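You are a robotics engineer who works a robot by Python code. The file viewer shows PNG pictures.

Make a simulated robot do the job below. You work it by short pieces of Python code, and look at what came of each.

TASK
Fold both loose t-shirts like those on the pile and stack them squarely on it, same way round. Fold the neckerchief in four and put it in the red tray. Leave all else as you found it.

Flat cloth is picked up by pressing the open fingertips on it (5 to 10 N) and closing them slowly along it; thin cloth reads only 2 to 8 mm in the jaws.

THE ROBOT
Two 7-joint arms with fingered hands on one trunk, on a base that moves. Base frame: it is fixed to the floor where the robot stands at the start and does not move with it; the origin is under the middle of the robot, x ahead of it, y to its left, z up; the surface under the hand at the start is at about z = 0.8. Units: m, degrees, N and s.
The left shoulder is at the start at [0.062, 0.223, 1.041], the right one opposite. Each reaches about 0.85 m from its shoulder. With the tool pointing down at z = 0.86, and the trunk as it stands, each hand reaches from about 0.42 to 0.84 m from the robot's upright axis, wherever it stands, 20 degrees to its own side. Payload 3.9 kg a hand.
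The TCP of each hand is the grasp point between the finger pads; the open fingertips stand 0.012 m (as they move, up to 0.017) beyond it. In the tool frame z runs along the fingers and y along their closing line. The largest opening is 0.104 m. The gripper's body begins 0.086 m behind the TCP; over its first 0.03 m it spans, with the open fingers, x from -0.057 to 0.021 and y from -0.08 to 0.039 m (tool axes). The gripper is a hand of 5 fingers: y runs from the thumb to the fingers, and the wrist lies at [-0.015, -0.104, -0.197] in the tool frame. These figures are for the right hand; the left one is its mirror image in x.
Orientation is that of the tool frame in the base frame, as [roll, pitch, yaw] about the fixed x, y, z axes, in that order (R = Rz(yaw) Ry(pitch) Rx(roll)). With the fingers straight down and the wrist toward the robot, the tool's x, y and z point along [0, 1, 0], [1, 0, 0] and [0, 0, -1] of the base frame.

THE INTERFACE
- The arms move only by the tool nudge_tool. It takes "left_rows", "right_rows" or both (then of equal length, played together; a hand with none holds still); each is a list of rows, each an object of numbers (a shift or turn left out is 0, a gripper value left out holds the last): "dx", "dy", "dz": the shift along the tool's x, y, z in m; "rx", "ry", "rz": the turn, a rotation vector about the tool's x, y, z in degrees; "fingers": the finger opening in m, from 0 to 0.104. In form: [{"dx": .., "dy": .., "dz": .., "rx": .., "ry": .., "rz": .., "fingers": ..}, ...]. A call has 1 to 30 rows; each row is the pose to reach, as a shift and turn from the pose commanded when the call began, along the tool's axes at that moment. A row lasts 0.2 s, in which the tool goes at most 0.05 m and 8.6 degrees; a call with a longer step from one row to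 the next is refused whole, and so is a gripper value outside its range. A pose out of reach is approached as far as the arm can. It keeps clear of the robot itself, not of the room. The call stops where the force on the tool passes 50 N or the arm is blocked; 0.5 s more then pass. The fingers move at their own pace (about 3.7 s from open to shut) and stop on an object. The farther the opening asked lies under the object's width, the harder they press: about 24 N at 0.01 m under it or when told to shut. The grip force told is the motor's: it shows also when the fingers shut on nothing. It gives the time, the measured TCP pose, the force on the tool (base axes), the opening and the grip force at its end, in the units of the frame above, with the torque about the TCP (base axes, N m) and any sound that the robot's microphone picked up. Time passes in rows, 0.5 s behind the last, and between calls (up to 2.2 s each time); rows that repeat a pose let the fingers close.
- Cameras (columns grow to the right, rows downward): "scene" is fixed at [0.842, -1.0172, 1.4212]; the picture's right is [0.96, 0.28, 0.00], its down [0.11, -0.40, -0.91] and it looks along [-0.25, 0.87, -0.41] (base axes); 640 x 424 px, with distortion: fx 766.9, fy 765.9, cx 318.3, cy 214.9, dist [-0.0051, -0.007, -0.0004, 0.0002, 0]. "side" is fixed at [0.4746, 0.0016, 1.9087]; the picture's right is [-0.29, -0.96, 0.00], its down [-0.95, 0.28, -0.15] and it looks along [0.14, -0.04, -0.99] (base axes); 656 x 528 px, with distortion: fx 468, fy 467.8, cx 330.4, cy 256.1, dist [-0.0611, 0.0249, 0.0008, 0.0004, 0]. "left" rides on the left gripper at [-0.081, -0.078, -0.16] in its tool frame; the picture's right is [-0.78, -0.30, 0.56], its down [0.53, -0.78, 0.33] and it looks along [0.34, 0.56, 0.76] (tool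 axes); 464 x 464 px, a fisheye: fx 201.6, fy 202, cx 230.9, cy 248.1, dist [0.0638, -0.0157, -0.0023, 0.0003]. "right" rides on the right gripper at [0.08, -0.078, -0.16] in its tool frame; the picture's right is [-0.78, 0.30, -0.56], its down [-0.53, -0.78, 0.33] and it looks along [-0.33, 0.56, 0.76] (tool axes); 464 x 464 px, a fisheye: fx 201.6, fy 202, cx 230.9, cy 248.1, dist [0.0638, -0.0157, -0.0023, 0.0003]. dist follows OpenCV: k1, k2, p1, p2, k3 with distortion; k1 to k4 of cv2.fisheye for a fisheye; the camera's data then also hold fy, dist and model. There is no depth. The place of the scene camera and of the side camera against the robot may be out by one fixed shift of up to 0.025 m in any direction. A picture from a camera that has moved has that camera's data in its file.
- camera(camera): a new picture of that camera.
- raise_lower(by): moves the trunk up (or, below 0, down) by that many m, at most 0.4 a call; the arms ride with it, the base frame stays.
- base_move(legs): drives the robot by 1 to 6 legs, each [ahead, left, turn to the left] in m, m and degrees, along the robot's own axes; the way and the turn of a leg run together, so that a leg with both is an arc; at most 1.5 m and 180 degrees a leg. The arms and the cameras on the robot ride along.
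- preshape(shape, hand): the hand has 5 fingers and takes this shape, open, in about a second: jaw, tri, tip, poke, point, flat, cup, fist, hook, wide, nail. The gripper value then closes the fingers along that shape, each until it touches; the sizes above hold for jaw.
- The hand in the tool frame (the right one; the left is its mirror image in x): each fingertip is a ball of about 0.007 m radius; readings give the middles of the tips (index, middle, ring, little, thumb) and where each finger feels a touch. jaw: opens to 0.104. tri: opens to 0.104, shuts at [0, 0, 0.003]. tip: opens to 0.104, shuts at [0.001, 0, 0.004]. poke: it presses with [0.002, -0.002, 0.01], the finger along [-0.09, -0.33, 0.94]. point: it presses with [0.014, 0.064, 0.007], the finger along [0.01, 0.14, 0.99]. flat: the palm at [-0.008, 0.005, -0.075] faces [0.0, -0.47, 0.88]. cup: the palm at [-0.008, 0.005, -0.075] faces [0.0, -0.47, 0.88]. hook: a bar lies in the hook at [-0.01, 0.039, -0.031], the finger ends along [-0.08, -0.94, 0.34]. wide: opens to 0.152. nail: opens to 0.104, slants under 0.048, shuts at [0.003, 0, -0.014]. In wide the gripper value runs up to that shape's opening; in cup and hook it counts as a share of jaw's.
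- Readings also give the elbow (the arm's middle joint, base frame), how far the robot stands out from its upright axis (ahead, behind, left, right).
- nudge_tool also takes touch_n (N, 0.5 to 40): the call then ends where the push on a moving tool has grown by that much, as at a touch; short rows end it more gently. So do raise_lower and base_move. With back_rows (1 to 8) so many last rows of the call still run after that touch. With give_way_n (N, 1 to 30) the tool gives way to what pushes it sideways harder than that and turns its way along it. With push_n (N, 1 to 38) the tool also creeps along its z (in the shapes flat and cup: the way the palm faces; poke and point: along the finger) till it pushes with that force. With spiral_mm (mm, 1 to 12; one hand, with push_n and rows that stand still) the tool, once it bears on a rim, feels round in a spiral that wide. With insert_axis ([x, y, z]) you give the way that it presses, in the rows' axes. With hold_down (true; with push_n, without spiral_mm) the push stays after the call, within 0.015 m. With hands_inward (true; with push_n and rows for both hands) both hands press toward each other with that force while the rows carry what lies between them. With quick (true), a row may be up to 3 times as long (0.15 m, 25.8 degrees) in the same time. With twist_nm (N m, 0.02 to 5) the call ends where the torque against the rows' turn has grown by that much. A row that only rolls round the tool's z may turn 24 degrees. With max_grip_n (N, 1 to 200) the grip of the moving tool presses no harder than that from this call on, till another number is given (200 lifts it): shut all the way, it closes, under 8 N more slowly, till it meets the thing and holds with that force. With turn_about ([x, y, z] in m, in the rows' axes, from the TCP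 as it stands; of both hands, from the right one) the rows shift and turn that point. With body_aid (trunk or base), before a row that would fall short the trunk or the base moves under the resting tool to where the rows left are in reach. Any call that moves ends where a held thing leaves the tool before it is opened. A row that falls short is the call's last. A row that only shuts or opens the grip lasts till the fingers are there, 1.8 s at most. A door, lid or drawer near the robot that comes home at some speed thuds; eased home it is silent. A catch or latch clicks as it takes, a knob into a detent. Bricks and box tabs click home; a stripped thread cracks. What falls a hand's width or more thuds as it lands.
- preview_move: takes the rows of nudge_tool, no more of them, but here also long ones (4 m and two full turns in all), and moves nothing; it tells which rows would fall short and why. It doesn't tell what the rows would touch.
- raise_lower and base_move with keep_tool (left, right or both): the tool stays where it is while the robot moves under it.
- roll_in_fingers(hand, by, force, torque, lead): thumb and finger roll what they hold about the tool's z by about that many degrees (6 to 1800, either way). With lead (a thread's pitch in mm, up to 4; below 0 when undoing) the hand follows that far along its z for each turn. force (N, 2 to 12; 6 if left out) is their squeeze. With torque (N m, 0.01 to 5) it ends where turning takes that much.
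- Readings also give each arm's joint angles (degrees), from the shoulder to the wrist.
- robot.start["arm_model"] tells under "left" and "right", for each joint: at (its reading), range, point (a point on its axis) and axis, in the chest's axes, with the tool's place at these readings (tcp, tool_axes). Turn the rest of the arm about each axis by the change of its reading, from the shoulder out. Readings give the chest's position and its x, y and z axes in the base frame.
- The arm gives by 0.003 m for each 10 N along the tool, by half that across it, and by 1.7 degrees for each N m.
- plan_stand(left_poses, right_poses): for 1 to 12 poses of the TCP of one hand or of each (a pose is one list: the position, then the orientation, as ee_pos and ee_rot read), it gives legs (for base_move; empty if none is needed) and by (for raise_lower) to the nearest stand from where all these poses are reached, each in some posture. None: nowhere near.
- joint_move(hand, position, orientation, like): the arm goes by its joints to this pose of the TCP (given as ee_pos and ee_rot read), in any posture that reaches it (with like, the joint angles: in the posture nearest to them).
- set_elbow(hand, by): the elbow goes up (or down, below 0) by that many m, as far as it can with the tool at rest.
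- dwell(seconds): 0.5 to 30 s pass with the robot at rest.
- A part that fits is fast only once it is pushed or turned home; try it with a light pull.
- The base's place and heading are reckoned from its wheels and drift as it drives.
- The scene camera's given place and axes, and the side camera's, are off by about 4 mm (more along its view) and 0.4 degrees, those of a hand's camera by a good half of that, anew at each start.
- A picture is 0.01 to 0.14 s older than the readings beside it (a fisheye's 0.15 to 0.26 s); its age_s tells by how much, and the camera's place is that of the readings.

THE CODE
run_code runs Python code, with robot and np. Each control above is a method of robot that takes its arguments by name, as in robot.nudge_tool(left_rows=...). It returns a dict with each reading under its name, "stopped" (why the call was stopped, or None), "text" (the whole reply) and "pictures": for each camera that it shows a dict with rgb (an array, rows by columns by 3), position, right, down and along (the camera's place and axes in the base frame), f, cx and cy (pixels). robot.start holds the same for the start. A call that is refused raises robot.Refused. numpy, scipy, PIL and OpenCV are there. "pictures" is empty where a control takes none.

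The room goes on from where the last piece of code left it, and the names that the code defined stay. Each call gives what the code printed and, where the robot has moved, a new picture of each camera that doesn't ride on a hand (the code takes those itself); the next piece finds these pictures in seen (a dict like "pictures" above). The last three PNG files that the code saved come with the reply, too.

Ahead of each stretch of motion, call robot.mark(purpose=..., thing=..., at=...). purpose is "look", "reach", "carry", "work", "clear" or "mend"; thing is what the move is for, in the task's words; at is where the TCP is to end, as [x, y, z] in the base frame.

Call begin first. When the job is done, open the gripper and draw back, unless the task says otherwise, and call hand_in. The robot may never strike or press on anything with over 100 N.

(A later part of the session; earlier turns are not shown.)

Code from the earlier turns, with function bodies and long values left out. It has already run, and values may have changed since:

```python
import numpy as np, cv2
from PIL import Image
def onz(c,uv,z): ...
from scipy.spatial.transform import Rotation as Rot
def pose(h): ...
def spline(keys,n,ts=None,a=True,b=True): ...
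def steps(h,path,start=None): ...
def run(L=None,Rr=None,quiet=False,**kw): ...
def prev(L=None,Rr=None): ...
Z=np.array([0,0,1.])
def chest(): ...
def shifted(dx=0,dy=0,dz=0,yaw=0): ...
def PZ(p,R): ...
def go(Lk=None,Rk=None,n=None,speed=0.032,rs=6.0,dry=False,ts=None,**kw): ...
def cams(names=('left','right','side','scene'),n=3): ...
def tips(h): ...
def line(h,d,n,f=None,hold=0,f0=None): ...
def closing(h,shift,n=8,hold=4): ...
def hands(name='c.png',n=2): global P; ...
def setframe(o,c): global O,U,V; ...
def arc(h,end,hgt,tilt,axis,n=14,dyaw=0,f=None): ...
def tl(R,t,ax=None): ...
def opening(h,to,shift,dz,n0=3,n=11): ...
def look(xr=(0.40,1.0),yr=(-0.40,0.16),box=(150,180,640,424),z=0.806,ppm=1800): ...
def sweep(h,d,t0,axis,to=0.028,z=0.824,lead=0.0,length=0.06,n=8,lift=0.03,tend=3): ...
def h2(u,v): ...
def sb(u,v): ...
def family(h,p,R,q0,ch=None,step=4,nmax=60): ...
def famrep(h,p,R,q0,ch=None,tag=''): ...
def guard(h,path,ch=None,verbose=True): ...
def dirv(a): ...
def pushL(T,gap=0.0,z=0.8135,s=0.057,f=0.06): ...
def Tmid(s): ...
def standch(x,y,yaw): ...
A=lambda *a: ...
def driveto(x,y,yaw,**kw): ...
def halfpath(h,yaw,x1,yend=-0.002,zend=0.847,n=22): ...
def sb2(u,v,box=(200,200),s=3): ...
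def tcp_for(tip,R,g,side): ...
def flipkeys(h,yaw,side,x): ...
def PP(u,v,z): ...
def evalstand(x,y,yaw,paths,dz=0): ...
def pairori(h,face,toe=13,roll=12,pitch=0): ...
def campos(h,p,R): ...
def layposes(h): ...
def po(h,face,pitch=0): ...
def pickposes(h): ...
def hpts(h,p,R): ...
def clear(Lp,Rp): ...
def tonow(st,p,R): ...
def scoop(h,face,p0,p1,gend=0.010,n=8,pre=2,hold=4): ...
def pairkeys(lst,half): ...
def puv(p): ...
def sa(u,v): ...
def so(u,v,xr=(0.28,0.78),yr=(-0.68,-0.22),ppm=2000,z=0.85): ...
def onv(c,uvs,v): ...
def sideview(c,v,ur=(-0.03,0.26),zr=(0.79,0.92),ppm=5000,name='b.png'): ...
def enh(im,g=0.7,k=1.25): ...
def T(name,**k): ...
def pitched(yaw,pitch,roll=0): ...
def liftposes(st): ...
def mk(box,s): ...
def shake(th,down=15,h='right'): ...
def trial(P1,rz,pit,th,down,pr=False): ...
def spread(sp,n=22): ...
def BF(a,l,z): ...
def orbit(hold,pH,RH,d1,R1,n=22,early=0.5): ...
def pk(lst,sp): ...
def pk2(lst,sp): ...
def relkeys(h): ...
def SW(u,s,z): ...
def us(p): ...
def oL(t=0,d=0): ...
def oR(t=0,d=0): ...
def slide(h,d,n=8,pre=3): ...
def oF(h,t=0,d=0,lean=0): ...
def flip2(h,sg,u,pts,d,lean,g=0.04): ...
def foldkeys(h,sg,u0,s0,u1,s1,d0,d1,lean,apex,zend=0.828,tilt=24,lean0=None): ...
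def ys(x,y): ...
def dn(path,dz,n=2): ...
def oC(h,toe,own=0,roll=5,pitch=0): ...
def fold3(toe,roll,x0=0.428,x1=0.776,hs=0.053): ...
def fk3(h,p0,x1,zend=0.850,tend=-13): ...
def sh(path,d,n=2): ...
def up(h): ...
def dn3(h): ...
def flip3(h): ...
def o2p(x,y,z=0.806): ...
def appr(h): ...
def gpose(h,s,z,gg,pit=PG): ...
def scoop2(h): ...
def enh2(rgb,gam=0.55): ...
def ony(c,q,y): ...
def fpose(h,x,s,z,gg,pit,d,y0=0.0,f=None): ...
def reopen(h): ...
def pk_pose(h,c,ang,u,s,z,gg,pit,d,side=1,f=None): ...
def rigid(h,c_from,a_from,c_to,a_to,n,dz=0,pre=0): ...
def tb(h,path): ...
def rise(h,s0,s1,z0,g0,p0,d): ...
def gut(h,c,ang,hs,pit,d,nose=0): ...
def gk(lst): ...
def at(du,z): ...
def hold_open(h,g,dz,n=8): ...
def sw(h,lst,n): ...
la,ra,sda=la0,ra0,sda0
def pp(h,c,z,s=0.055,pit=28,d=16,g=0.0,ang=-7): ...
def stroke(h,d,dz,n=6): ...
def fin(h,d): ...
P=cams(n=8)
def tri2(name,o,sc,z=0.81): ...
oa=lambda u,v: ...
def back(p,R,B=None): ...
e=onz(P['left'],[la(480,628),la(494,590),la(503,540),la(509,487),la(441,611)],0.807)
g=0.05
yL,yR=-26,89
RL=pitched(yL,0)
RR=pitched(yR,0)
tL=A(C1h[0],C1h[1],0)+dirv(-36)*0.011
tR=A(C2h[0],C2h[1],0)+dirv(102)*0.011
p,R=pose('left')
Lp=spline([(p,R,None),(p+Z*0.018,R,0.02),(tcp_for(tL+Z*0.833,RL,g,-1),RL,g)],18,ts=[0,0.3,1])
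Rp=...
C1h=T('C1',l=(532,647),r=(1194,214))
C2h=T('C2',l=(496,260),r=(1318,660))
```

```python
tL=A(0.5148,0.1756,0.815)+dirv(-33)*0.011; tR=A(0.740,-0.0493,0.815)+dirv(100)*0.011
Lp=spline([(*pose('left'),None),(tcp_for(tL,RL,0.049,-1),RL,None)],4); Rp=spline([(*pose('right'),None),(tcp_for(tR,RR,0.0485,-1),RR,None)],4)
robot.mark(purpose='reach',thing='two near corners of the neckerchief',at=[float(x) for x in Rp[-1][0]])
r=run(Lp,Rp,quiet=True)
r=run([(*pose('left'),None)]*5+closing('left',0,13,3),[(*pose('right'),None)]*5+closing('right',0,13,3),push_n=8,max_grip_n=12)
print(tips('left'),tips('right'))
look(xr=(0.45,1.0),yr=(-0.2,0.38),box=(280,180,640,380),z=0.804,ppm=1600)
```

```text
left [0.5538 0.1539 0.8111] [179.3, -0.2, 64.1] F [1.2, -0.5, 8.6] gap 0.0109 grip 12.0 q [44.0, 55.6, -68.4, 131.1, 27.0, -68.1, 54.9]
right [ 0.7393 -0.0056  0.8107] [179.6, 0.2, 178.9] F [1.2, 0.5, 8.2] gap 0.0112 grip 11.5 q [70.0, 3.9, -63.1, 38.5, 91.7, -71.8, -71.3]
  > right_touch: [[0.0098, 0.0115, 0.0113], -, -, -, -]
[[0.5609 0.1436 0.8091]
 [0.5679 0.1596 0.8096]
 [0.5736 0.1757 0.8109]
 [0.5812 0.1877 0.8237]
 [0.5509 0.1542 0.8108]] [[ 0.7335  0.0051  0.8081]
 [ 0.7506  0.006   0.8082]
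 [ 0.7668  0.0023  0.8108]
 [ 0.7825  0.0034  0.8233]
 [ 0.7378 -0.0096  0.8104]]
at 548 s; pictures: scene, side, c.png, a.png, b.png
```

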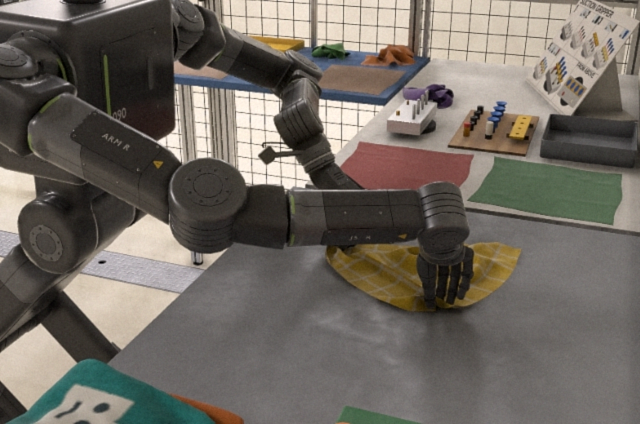

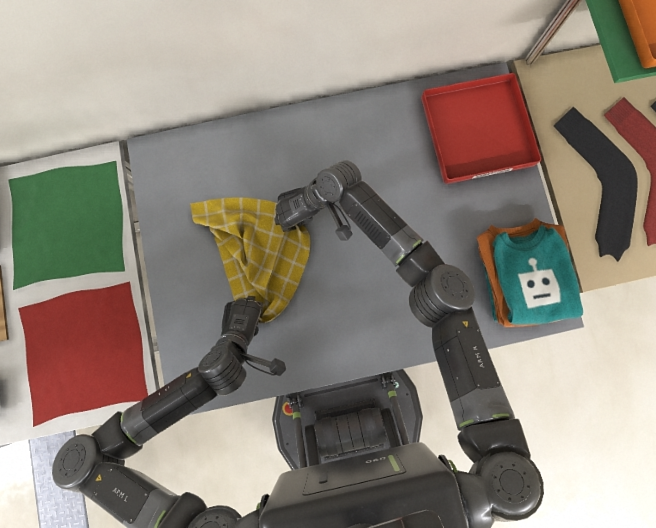

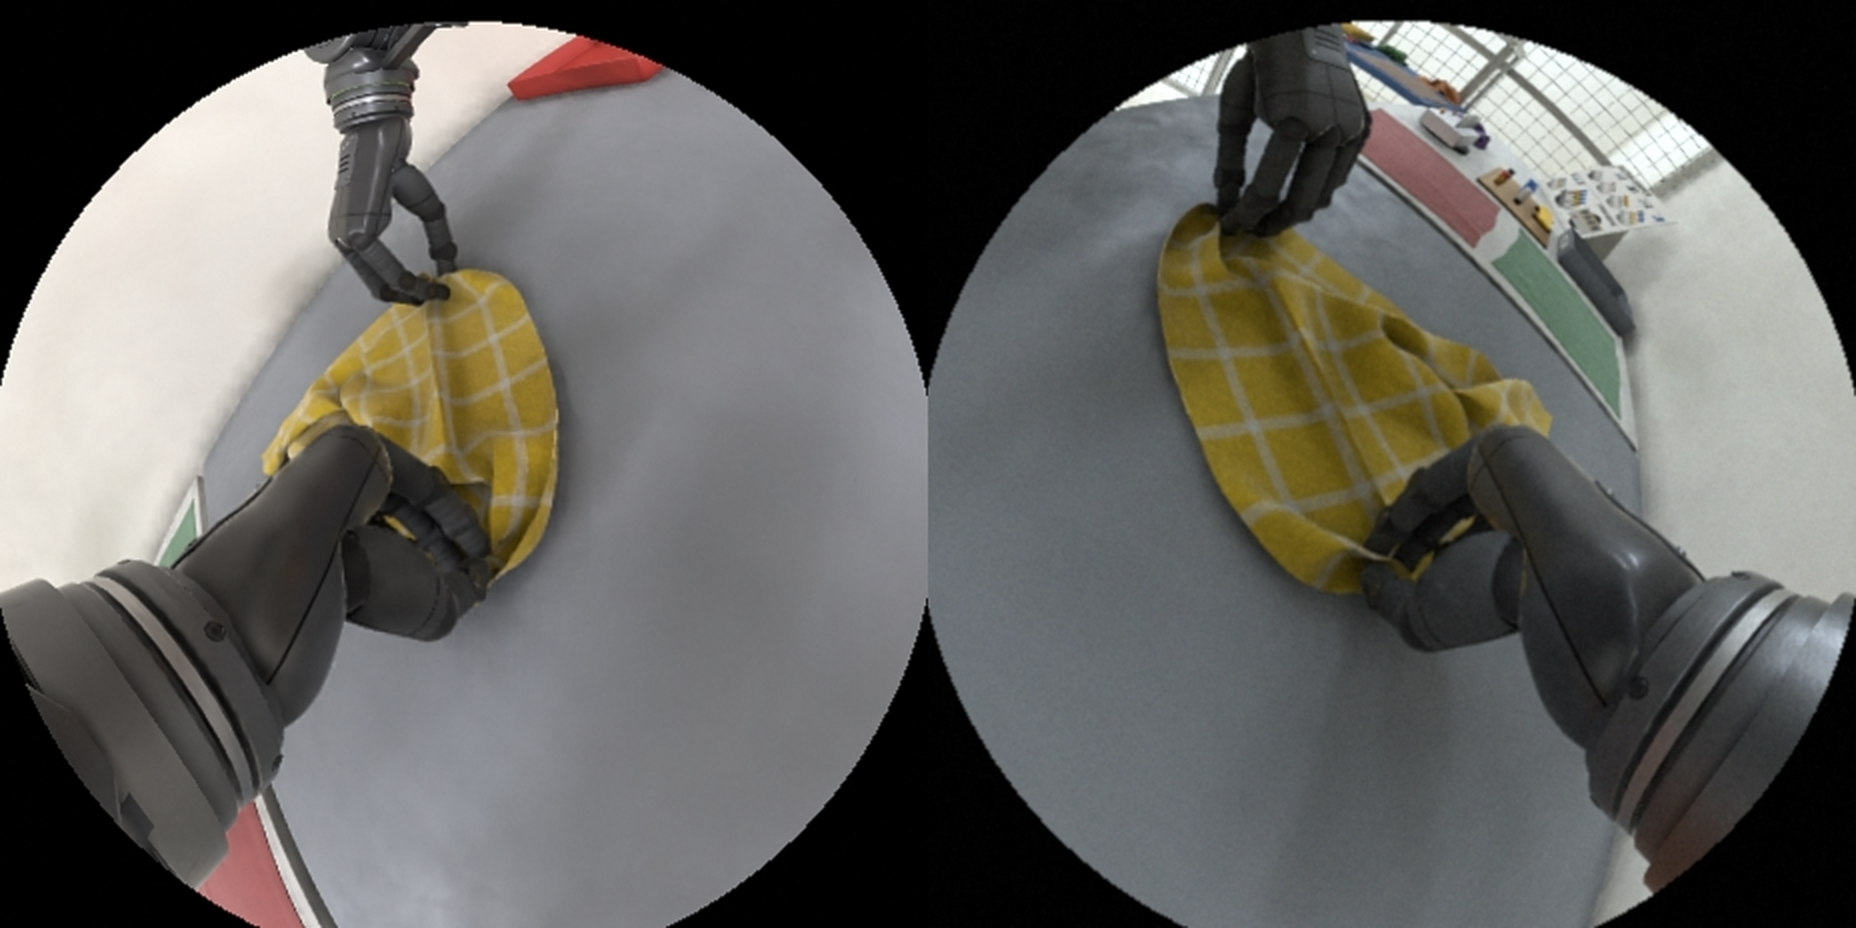

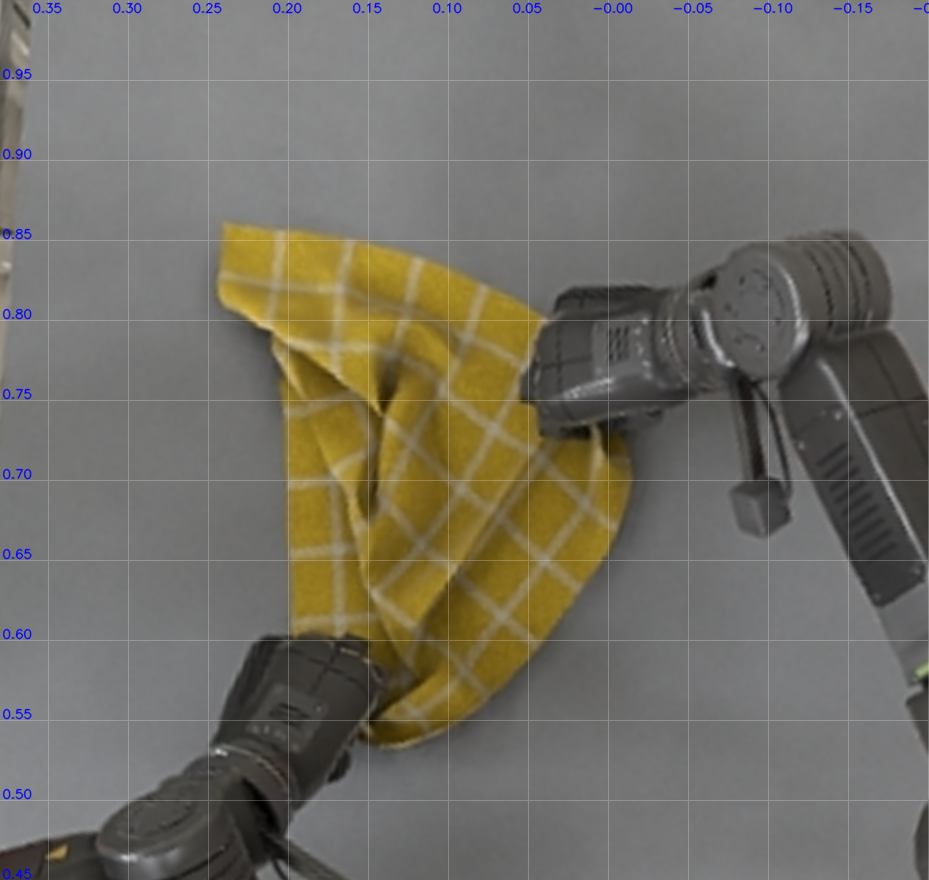

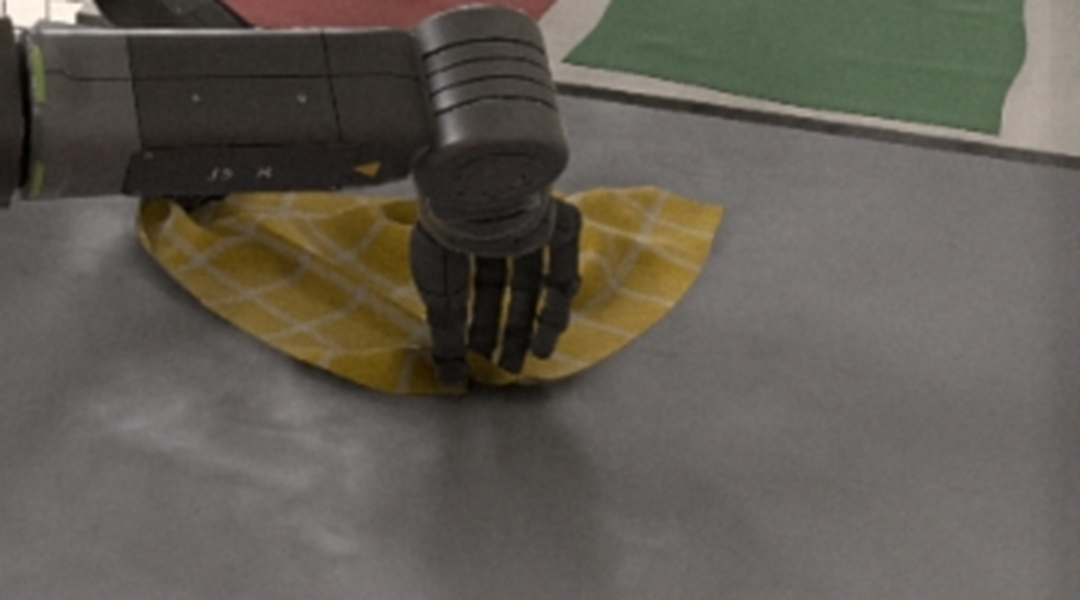

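```python
def nk(c,ang,w,toeL=35,toeR=33,own=0,pit=0,f=None):
    out={}
    for h,s,toe in(('left',1,toeL),('right',-1,toeR)):
        R=Rot.from_rotvec(np.radians(-pit)*dirv(ang+90))*pitched(ang-s*toe,own)
        out[h]=(np.asarray(c,float)+dirv(ang+90)*s*w/2,R,f)
    return out
def nkpath(ks,n,ts=None):
    return [spline([(*pose(h),None)]+[k[h] for k in ks],n,ts) for h in('left','right')]
ks=[nk(A(0.645,0.072,0.85),44,0.243,toeL=66,toeR=40,own=2),nk(A(0.645,0.05,0.95),22,0.243,toeL=52,toeR=36,own=12),nk(A(0.62,0.03,1.06),2,0.24,toeL=39,toeR=34,own=24),nk(A(0.585,0.02,1.135),-5,0.24,own=30)]
Lp,Rp=nkpath(ks,28,ts=[0,0.12,0.45,0.78,1])
print([round(float(np.linalg.norm(a[0]-b_[0])),3) for a,b_ in zip(Lp,Rp)][::2])
print(clear(Lp,Rp).min(),steps('left',Lp),steps('right',Rp)); guard('left',Lp); guard('right',Rp); rr=prev(Lp,Rp)
```

```text
[0.245, 0.244, 0.243, 0.241, 0.24, 0.241, 0.243, 0.243, 0.241, 0.24, 0.24, 0.241, 0.241, 0.24]
0.136 [np.float64(0.015059767616810323), np.float64(1.834152359705388)] [np.float64(0.01787268660304327), np.float64(3.6754185940876734)]
left margins [ 96  79  79   7  98  42 115] elbow z>=1.01 wrist z>=1.01 err 0.000 end q [ 74  65 -44 137  66 -60  39]
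right margins [ 98  27  84   7  72  42 101] elbow z>=1.03 wrist z>=1.01 err 0.000 end q [ 72  51 -42 137  56 -73  45]
every row is in reach
left fingertips at the last pose, as now bent (base frame): [[0.601, 0.127, 1.133], [0.611, 0.141, 1.133], [0.62, 0.156, 1.134], [0.627, 0.17, 1.145], [0.594, 0.14, 1.129]]
right fingertips at the last pose, as now bent (base frame): [[0.581, -0.088, 1.134], [0.589, -0.103, 1.134], [0.593, -0.12, 1.135], [0.597, -0.135, 1.147], [0.57, -0.099, 1.129]]
at 548 s; pictures: scene, side
```

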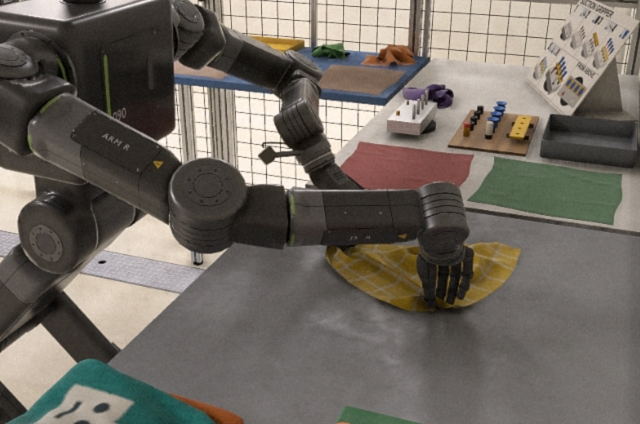

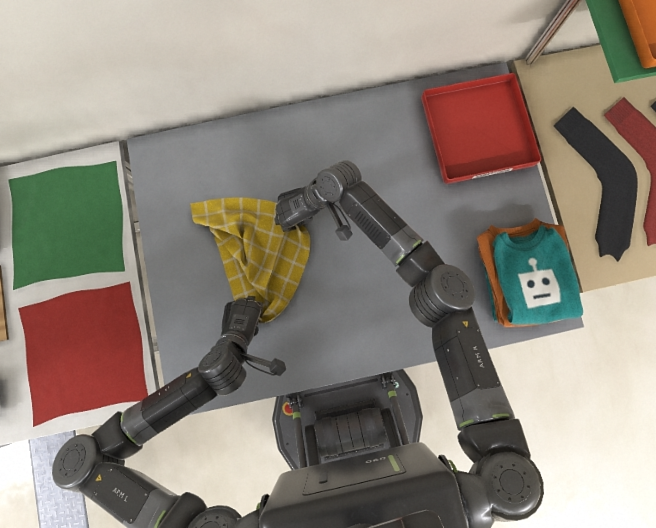

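```python
ks=[nk(A(0.645,0.072,0.85),44,0.243,toeL=66,toeR=40,own=2),nk(A(0.65,0.05,0.95),22,0.243,toeL=52,toeR=36,own=12),nk(A(0.635,0.03,1.06),2,0.24,toeL=39,toeR=34,own=22),nk(A(0.61,0.02,1.13),-5,0.24,own=26)]
Lp,Rp=nkpath(ks,26,ts=[0,0.12,0.45,0.78,1])
robot.mark(purpose='work',thing='lift the neckerchief so that it hangs open',at=[float(x) for x in Rp[-1][0]])
r=run(Lp,Rp,max_grip_n=14)
look(xr=(0.45,1.0),yr=(-0.2,0.38),box=(220,20,620,380),z=0.804,ppm=1600)
```

```text
left [0.6217 0.1385 1.1247] [154.7, 0.3, 49.7] F [-0.3, -0.1, -0.5] gap 0.0034 grip 14.0 q [75.3, 61.1, -46.3, 130.1, 68.9, -63.3, 33.8]
right [ 0.5993 -0.0988  1.1261] [154.2, 0.5, 118.1] F [-0.2, -0.1, -0.1] gap 0.0083 grip 14.2 q [74.3, 47.1, -44.6, 131.2, 57.7, -75.2, 41.0]
at 555 s; pictures: scene, side, c.png, a.png, b.png
```

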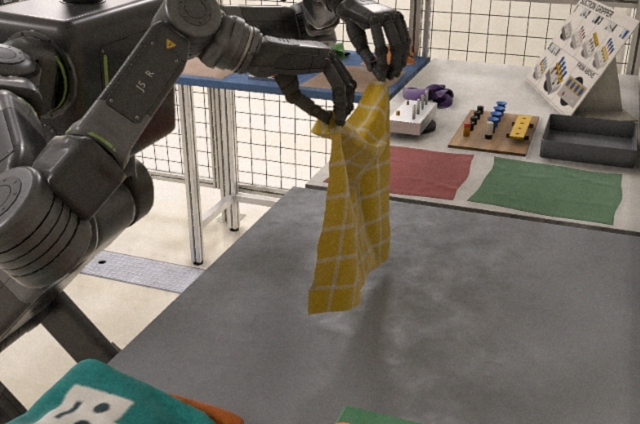

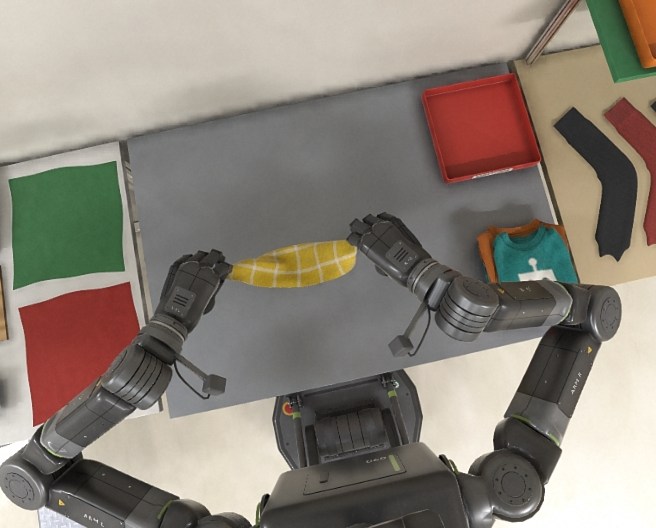

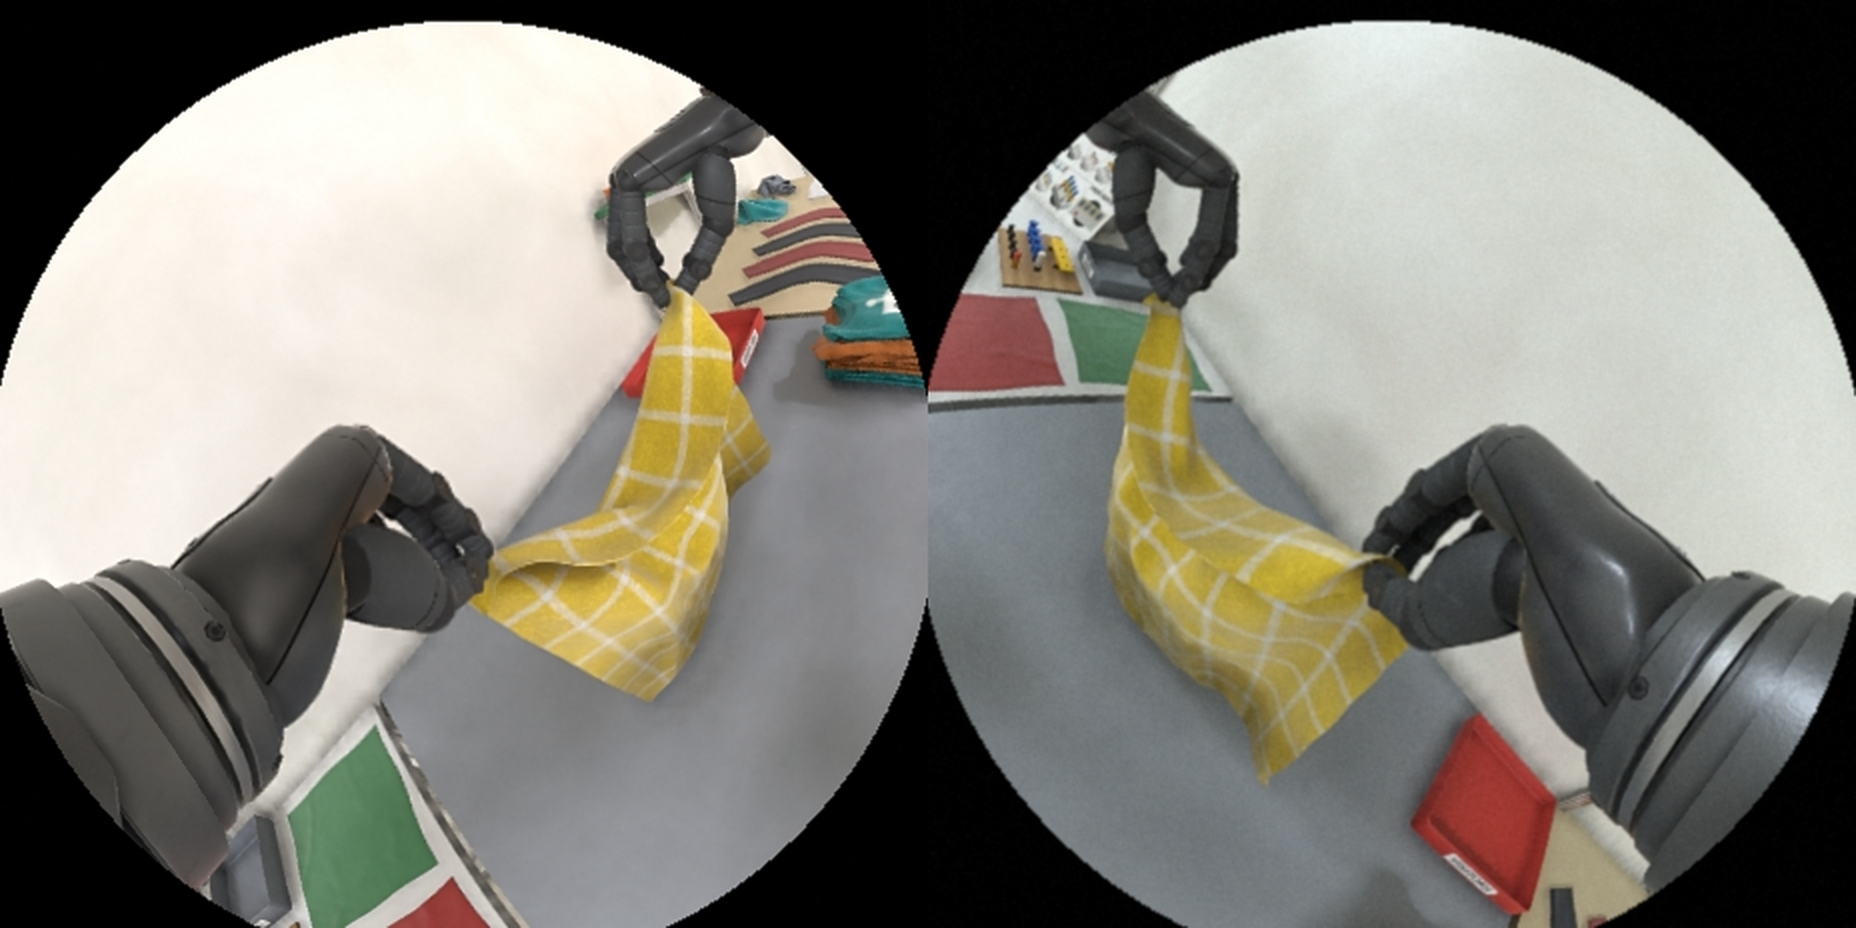

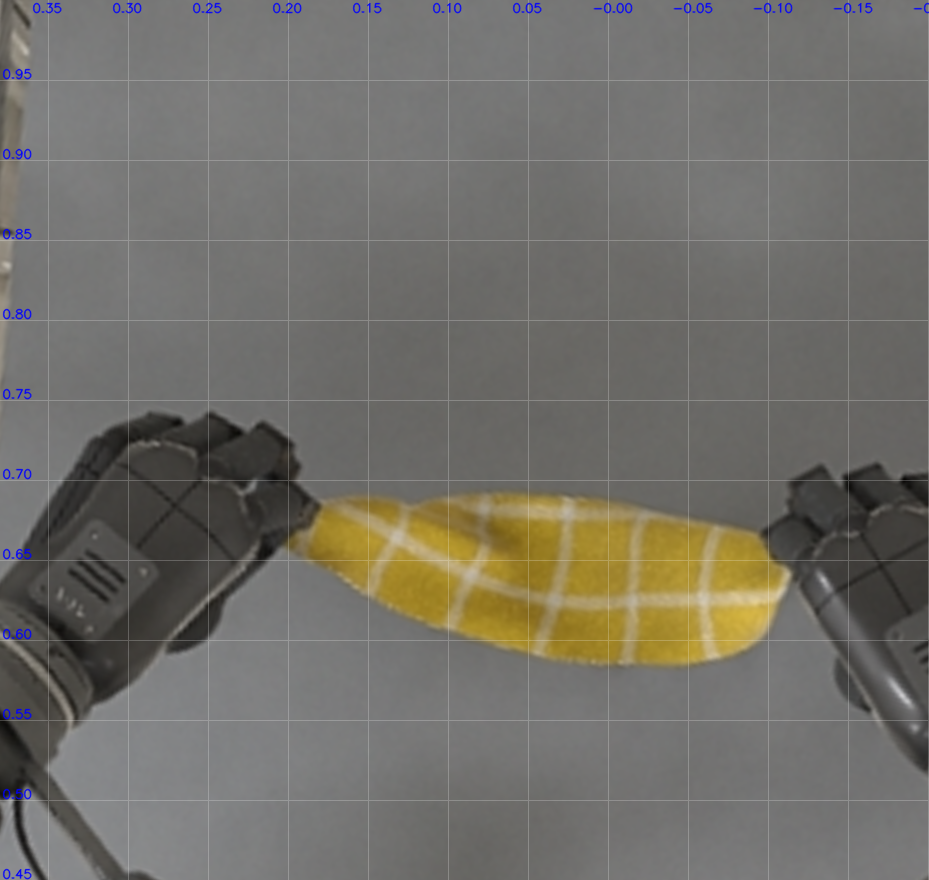

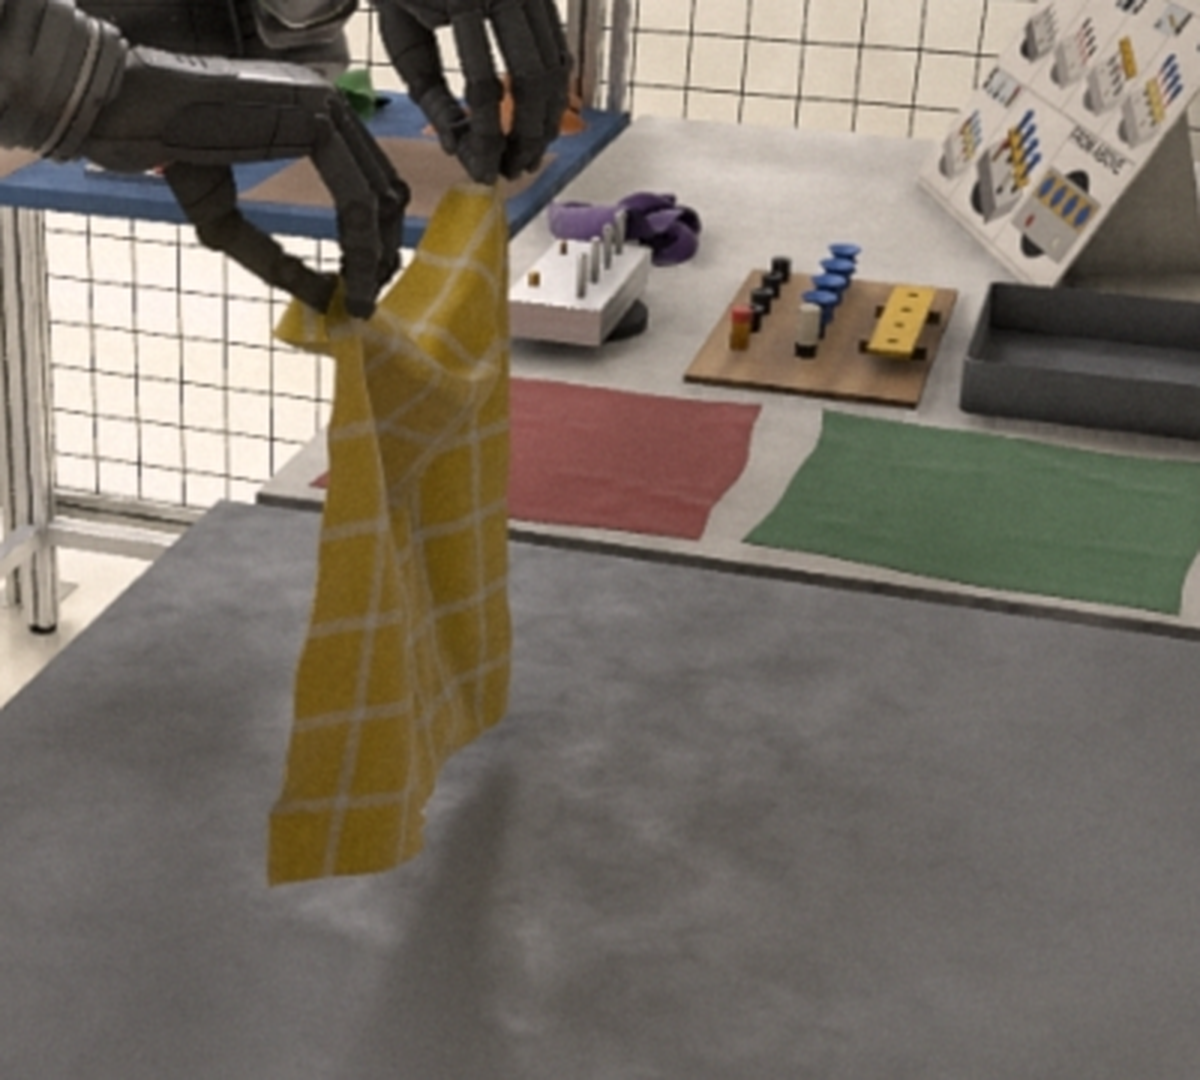

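```python
sca=mk((220,20,620,380),3)
T('BR',l=(770,447),r=(1265,783)); T('BR',r=(1265,783),sc=(268,883)); T('BL',l=(652,700),r=(1105,550)); T('BL',l=(652,700),sc=(503,720))
print(tips('left'),tips('right'))
a=Image.fromarray(P['left']['rgb'][120:370,200:420]).resize((880,1000),Image.BICUBIC)
b=Image.fromarray(P['right']['rgb'][130:400,60:280]).resize((880,1080),Image.BICUBIC).crop((0,0,880,1000))
im=np.hstack([np.array(a),np.array(b)]).astype(float)/255
Image.fromarray((np.clip(im*1.1,0,1)**0.8*255).astype(np.uint8)).save('z.png')
```

```text
BR [ 0.599 -0.175  0.888] [array([1.9, 0.7]), array([ 2. , -1.6])]
BR [ 0.596 -0.176  0.884] [array([-0.1,  0.3]), array([ 0.4, -0.2])]
BL [0.647 0.115 0.821] [array([0.1, 0.1]), array([ 0.1, -0. ])]
BL [0.646 0.115 0.823] [array([0.2, 0. ]), array([ 0.2, -0.1])]
[[0.6241 0.1281 1.1245]
 [0.6353 0.1418 1.1258]
 [0.6425 0.1575 1.127 ]
 [0.6495 0.171  1.1376]
 [0.6215 0.1378 1.1251]] [[ 0.6072 -0.088   1.1266]
 [ 0.6143 -0.102   1.1282]
 [ 0.6172 -0.121   1.1285]
 [ 0.6203 -0.1352  1.1406]
 [ 0.5961 -0.1004  1.1249]]
at 555 s; pictures: z.png
```

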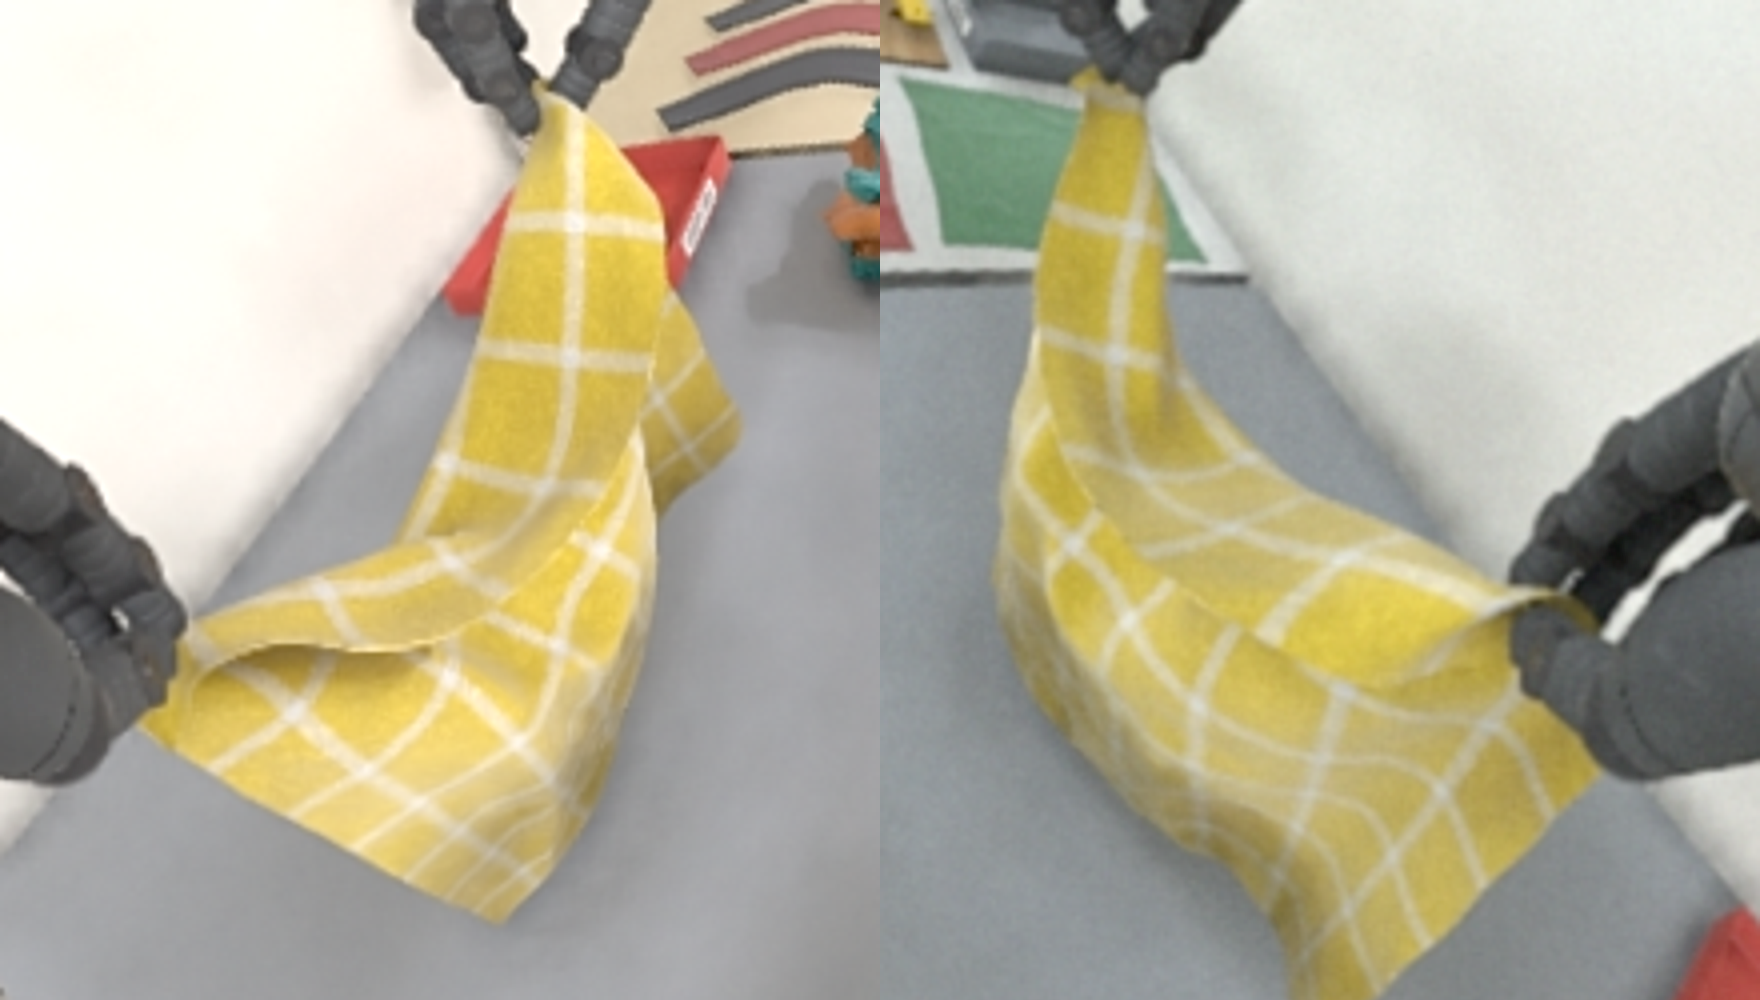

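```python
def nk2(x,zl,w=0.254,dz=0.04,du=0,own=20,toeL=35,toeR=33,y0=0.02,ang=-5,f=None):
    k=nk(A(x,y0+np.tan(np.radians(ang))*(x-0.61),zl),ang,w,toeL,toeR,own,0,f)
    p,R,ff=k['right']; k['right']=(p-Z*dz+dirv(ang)*du,R,ff); return k
ks=[nk2(0.612,1.125,w=0.25,own=26),nk2(0.655,1.085,own=24),nk2(0.75,1.0,own=20),nk2(0.835,0.935,own=16)]
Lp,Rp=nkpath(ks,26,ts=[0,0.15,0.33,0.68,1])
print(clear(Lp,Rp).min(),steps('left',Lp),steps('right',Rp)); guard('left',Lp); guard('right',Rp); rr=prev(Lp,Rp)
if 'every row' in rr['text']:
    robot.mark(purpose='work',thing='lay the lower half of the neckerchief flat',at=[float(x) for x in Rp[-1][0]])
    r=run(Lp,Rp)
    look(xr=(0.50,1.0),yr=(-0.25,0.28),box=(300,130,640,400),z=0.803,ppm=1700)
```

```text
0.191 [np.float64(0.01975675147128829), np.float64(0.5867690617797446)] [np.float64(0.01758169408015415), np.float64(0.5867690617797442)]
left margins [ 95  57  87  14  93  52 139] elbow z>=1.06 wrist z>=1.10 err 0.000 end q [ 70  34 -60  72  71 -46  -5]
right margins [ 96  50  87  11 105  40 131] elbow z>=1.03 wrist z>=1.06 err 0.000 end q [ 66  27 -60  70  59 -44   2]
every row is in reach
left fingertips at the last pose, as now bent (base frame): [[0.85, 0.118, 0.935], [0.862, 0.13, 0.936], [0.868, 0.147, 0.938], [0.877, 0.159, 0.95], [0.847, 0.127, 0.937]]
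right fingertips at the last pose, as now bent (base frame): [[0.831, -0.115, 0.894], [0.838, -0.129, 0.895], [0.841, -0.148, 0.896], [0.847, -0.161, 0.908], [0.82, -0.127, 0.893]]
left [0.8475 0.1271 0.9365] [163.8, -0.2, 50.1] F [0.0, -0.1, -0.3] gap 0.0034 grip 14.1 q [69.6, 34.8, -59.5, 73.3, 70.0, -46.3, -4.3]
right [ 0.8229 -0.1254  0.8939] [164.1, -0.2, 118.1] F [-0.5, 0.0, -0.1] gap 0.0083 grip 13.8 q [65.2, 27.2, -59.0, 71.6, 58.7, -44.4, 3.1]
at 563 s; pictures: scene, side, c.png, a.png, b.png
```

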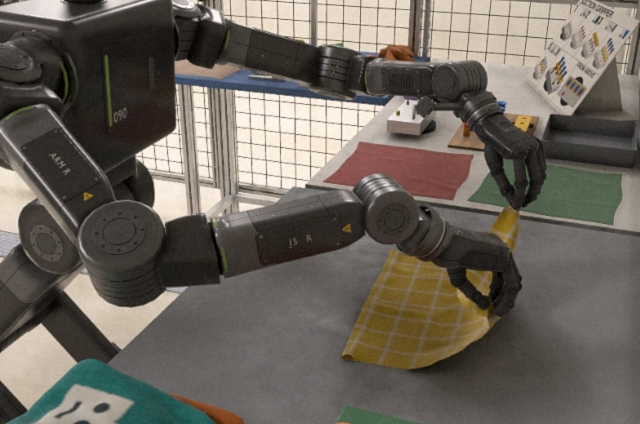

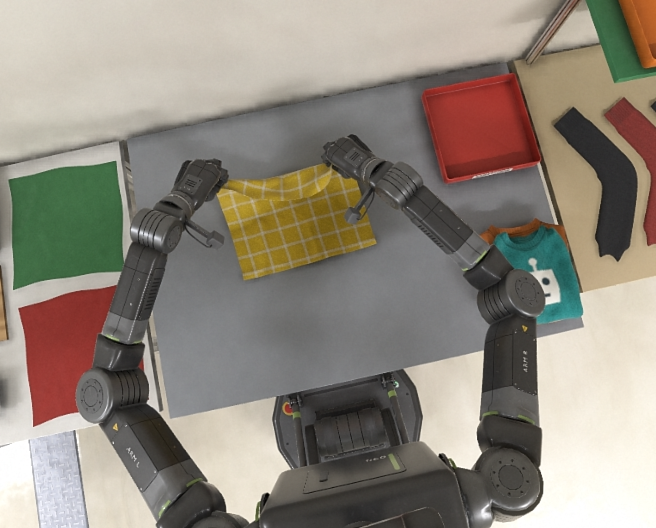

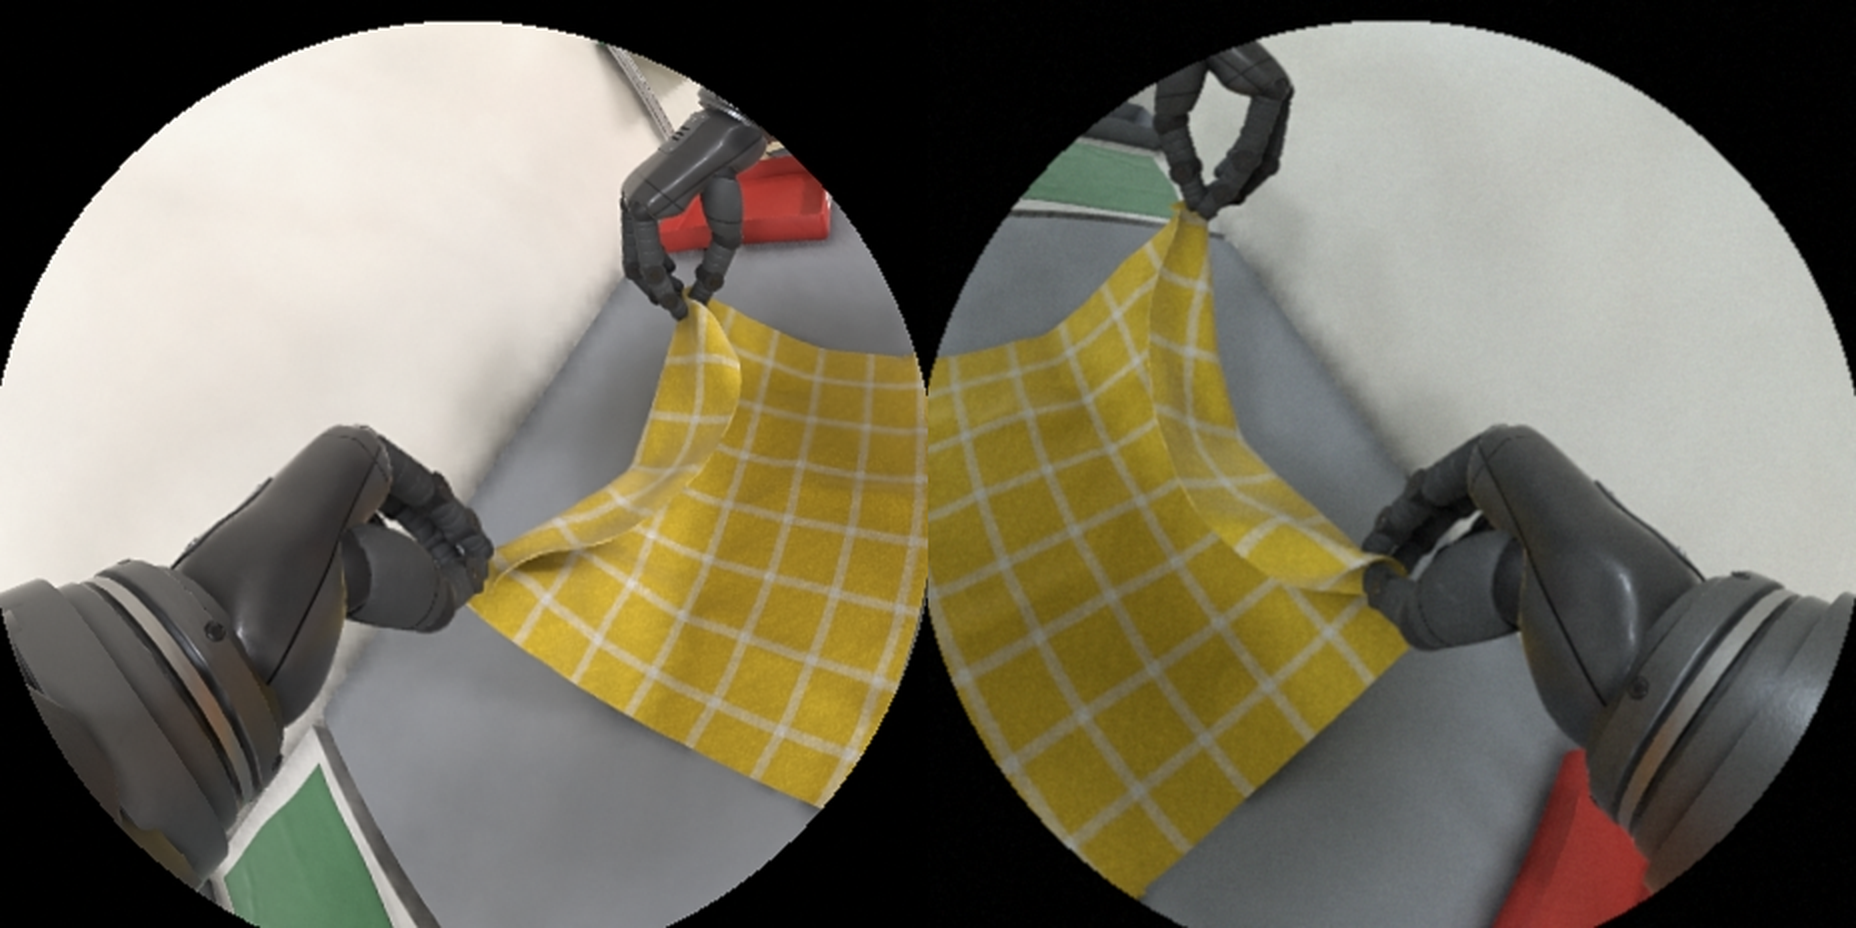

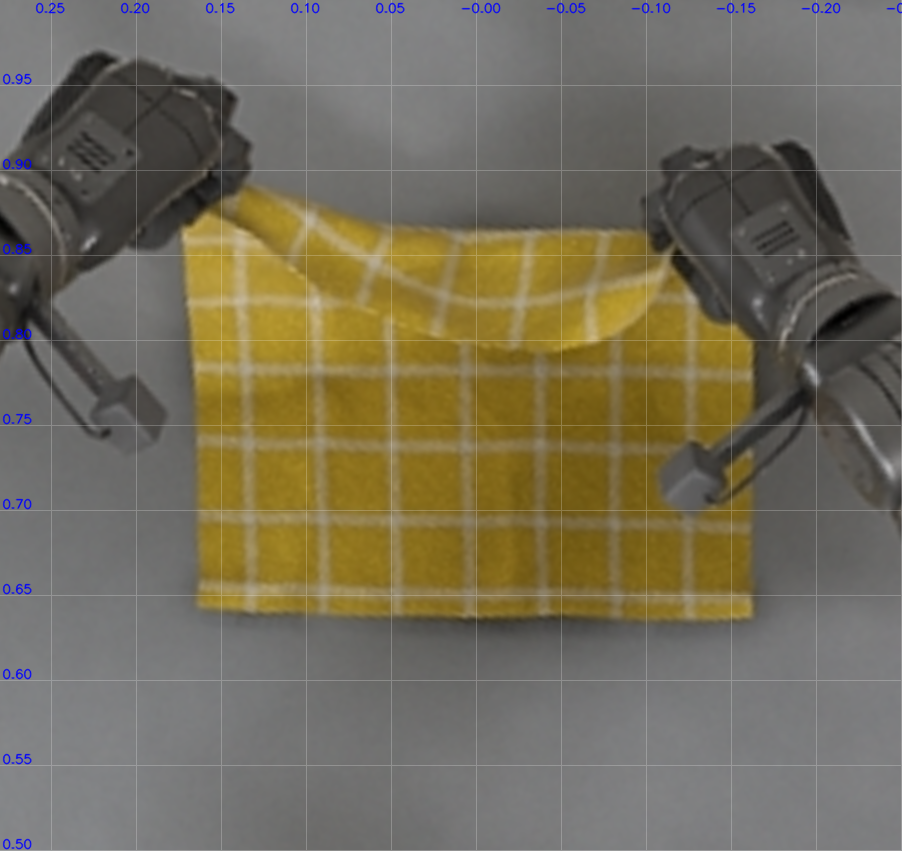

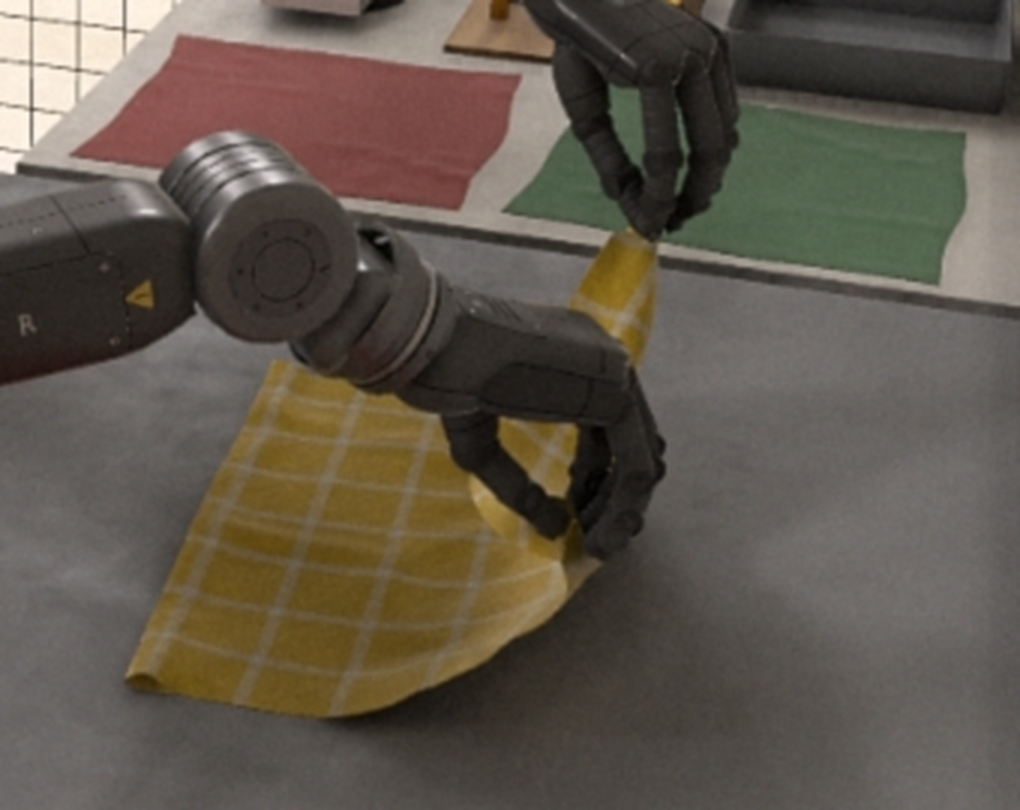

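```python
ks=[nk2(0.76,1.01,own=20,w=0.258),nk2(0.66,1.095,own=26,w=0.26),nk2(0.595,1.128,w=0.26,own=30)]
Lp,Rp=nkpath(ks,18)
print(steps('left',Lp),steps('right',Rp)); guard('left',Lp); guard('right',Rp); rr=prev(Lp,Rp)
if 'every row' in rr['text']:
    robot.mark(purpose='mend',thing='neckerchief: free its curled-under edge',at=[float(x) for x in Rp[-1][0]])
    r=run(Lp,Rp)
    look(xr=(0.45,0.9),yr=(-0.25,0.28),box=(240,40,480,380),z=0.803,ppm=1400)
```

```text
[np.float64(0.02130125521387776), np.float64(1.1531913778857514)] [np.float64(0.021302660240186566), np.float64(1.1534807507230285)]
left margins [ 99  58  88   9  94  58 136] elbow z>=1.06 wrist z>=1.10 err 0.000 end q [ 71  68 -44 135  67 -56  36]
right margins [105  50  88   6 105  49 128] elbow z>=1.03 wrist z>=1.06 err 0.000 end q [ 63  54 -44 138  49 -66  44]
every row is in reach
left fingertips at the last pose, as now bent (base frame): [[0.609, 0.141, 1.128], [0.62, 0.154, 1.13], [0.627, 0.171, 1.13], [0.633, 0.185, 1.141], [0.605, 0.151, 1.128]]
right fingertips at the last pose, as now bent (base frame): [[0.591, -0.097, 1.09], [0.597, -0.112, 1.091], [0.601, -0.13, 1.091], [0.604, -0.144, 1.103], [0.581, -0.109, 1.086]]
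left [0.6055 0.151  1.1278] [150.3, 0.0, 50.1] F [0.1, -0.5, -0.2] gap 0.0034 grip 14.1 q [70.8, 67.4, -42.9, 135.3, 67.0, -57.5, 36.0]
right [ 0.5837 -0.108   1.0879] [150.1, 0.3, 117.8] F [-0.1, 0.0, 0.0] gap 0.0083 grip 14.0 q [64.1, 54.3, -44.6, 138.4, 48.9, -66.0, 44.1]
at 567 s; pictures: scene, side, c.png, a.png, b.png
```

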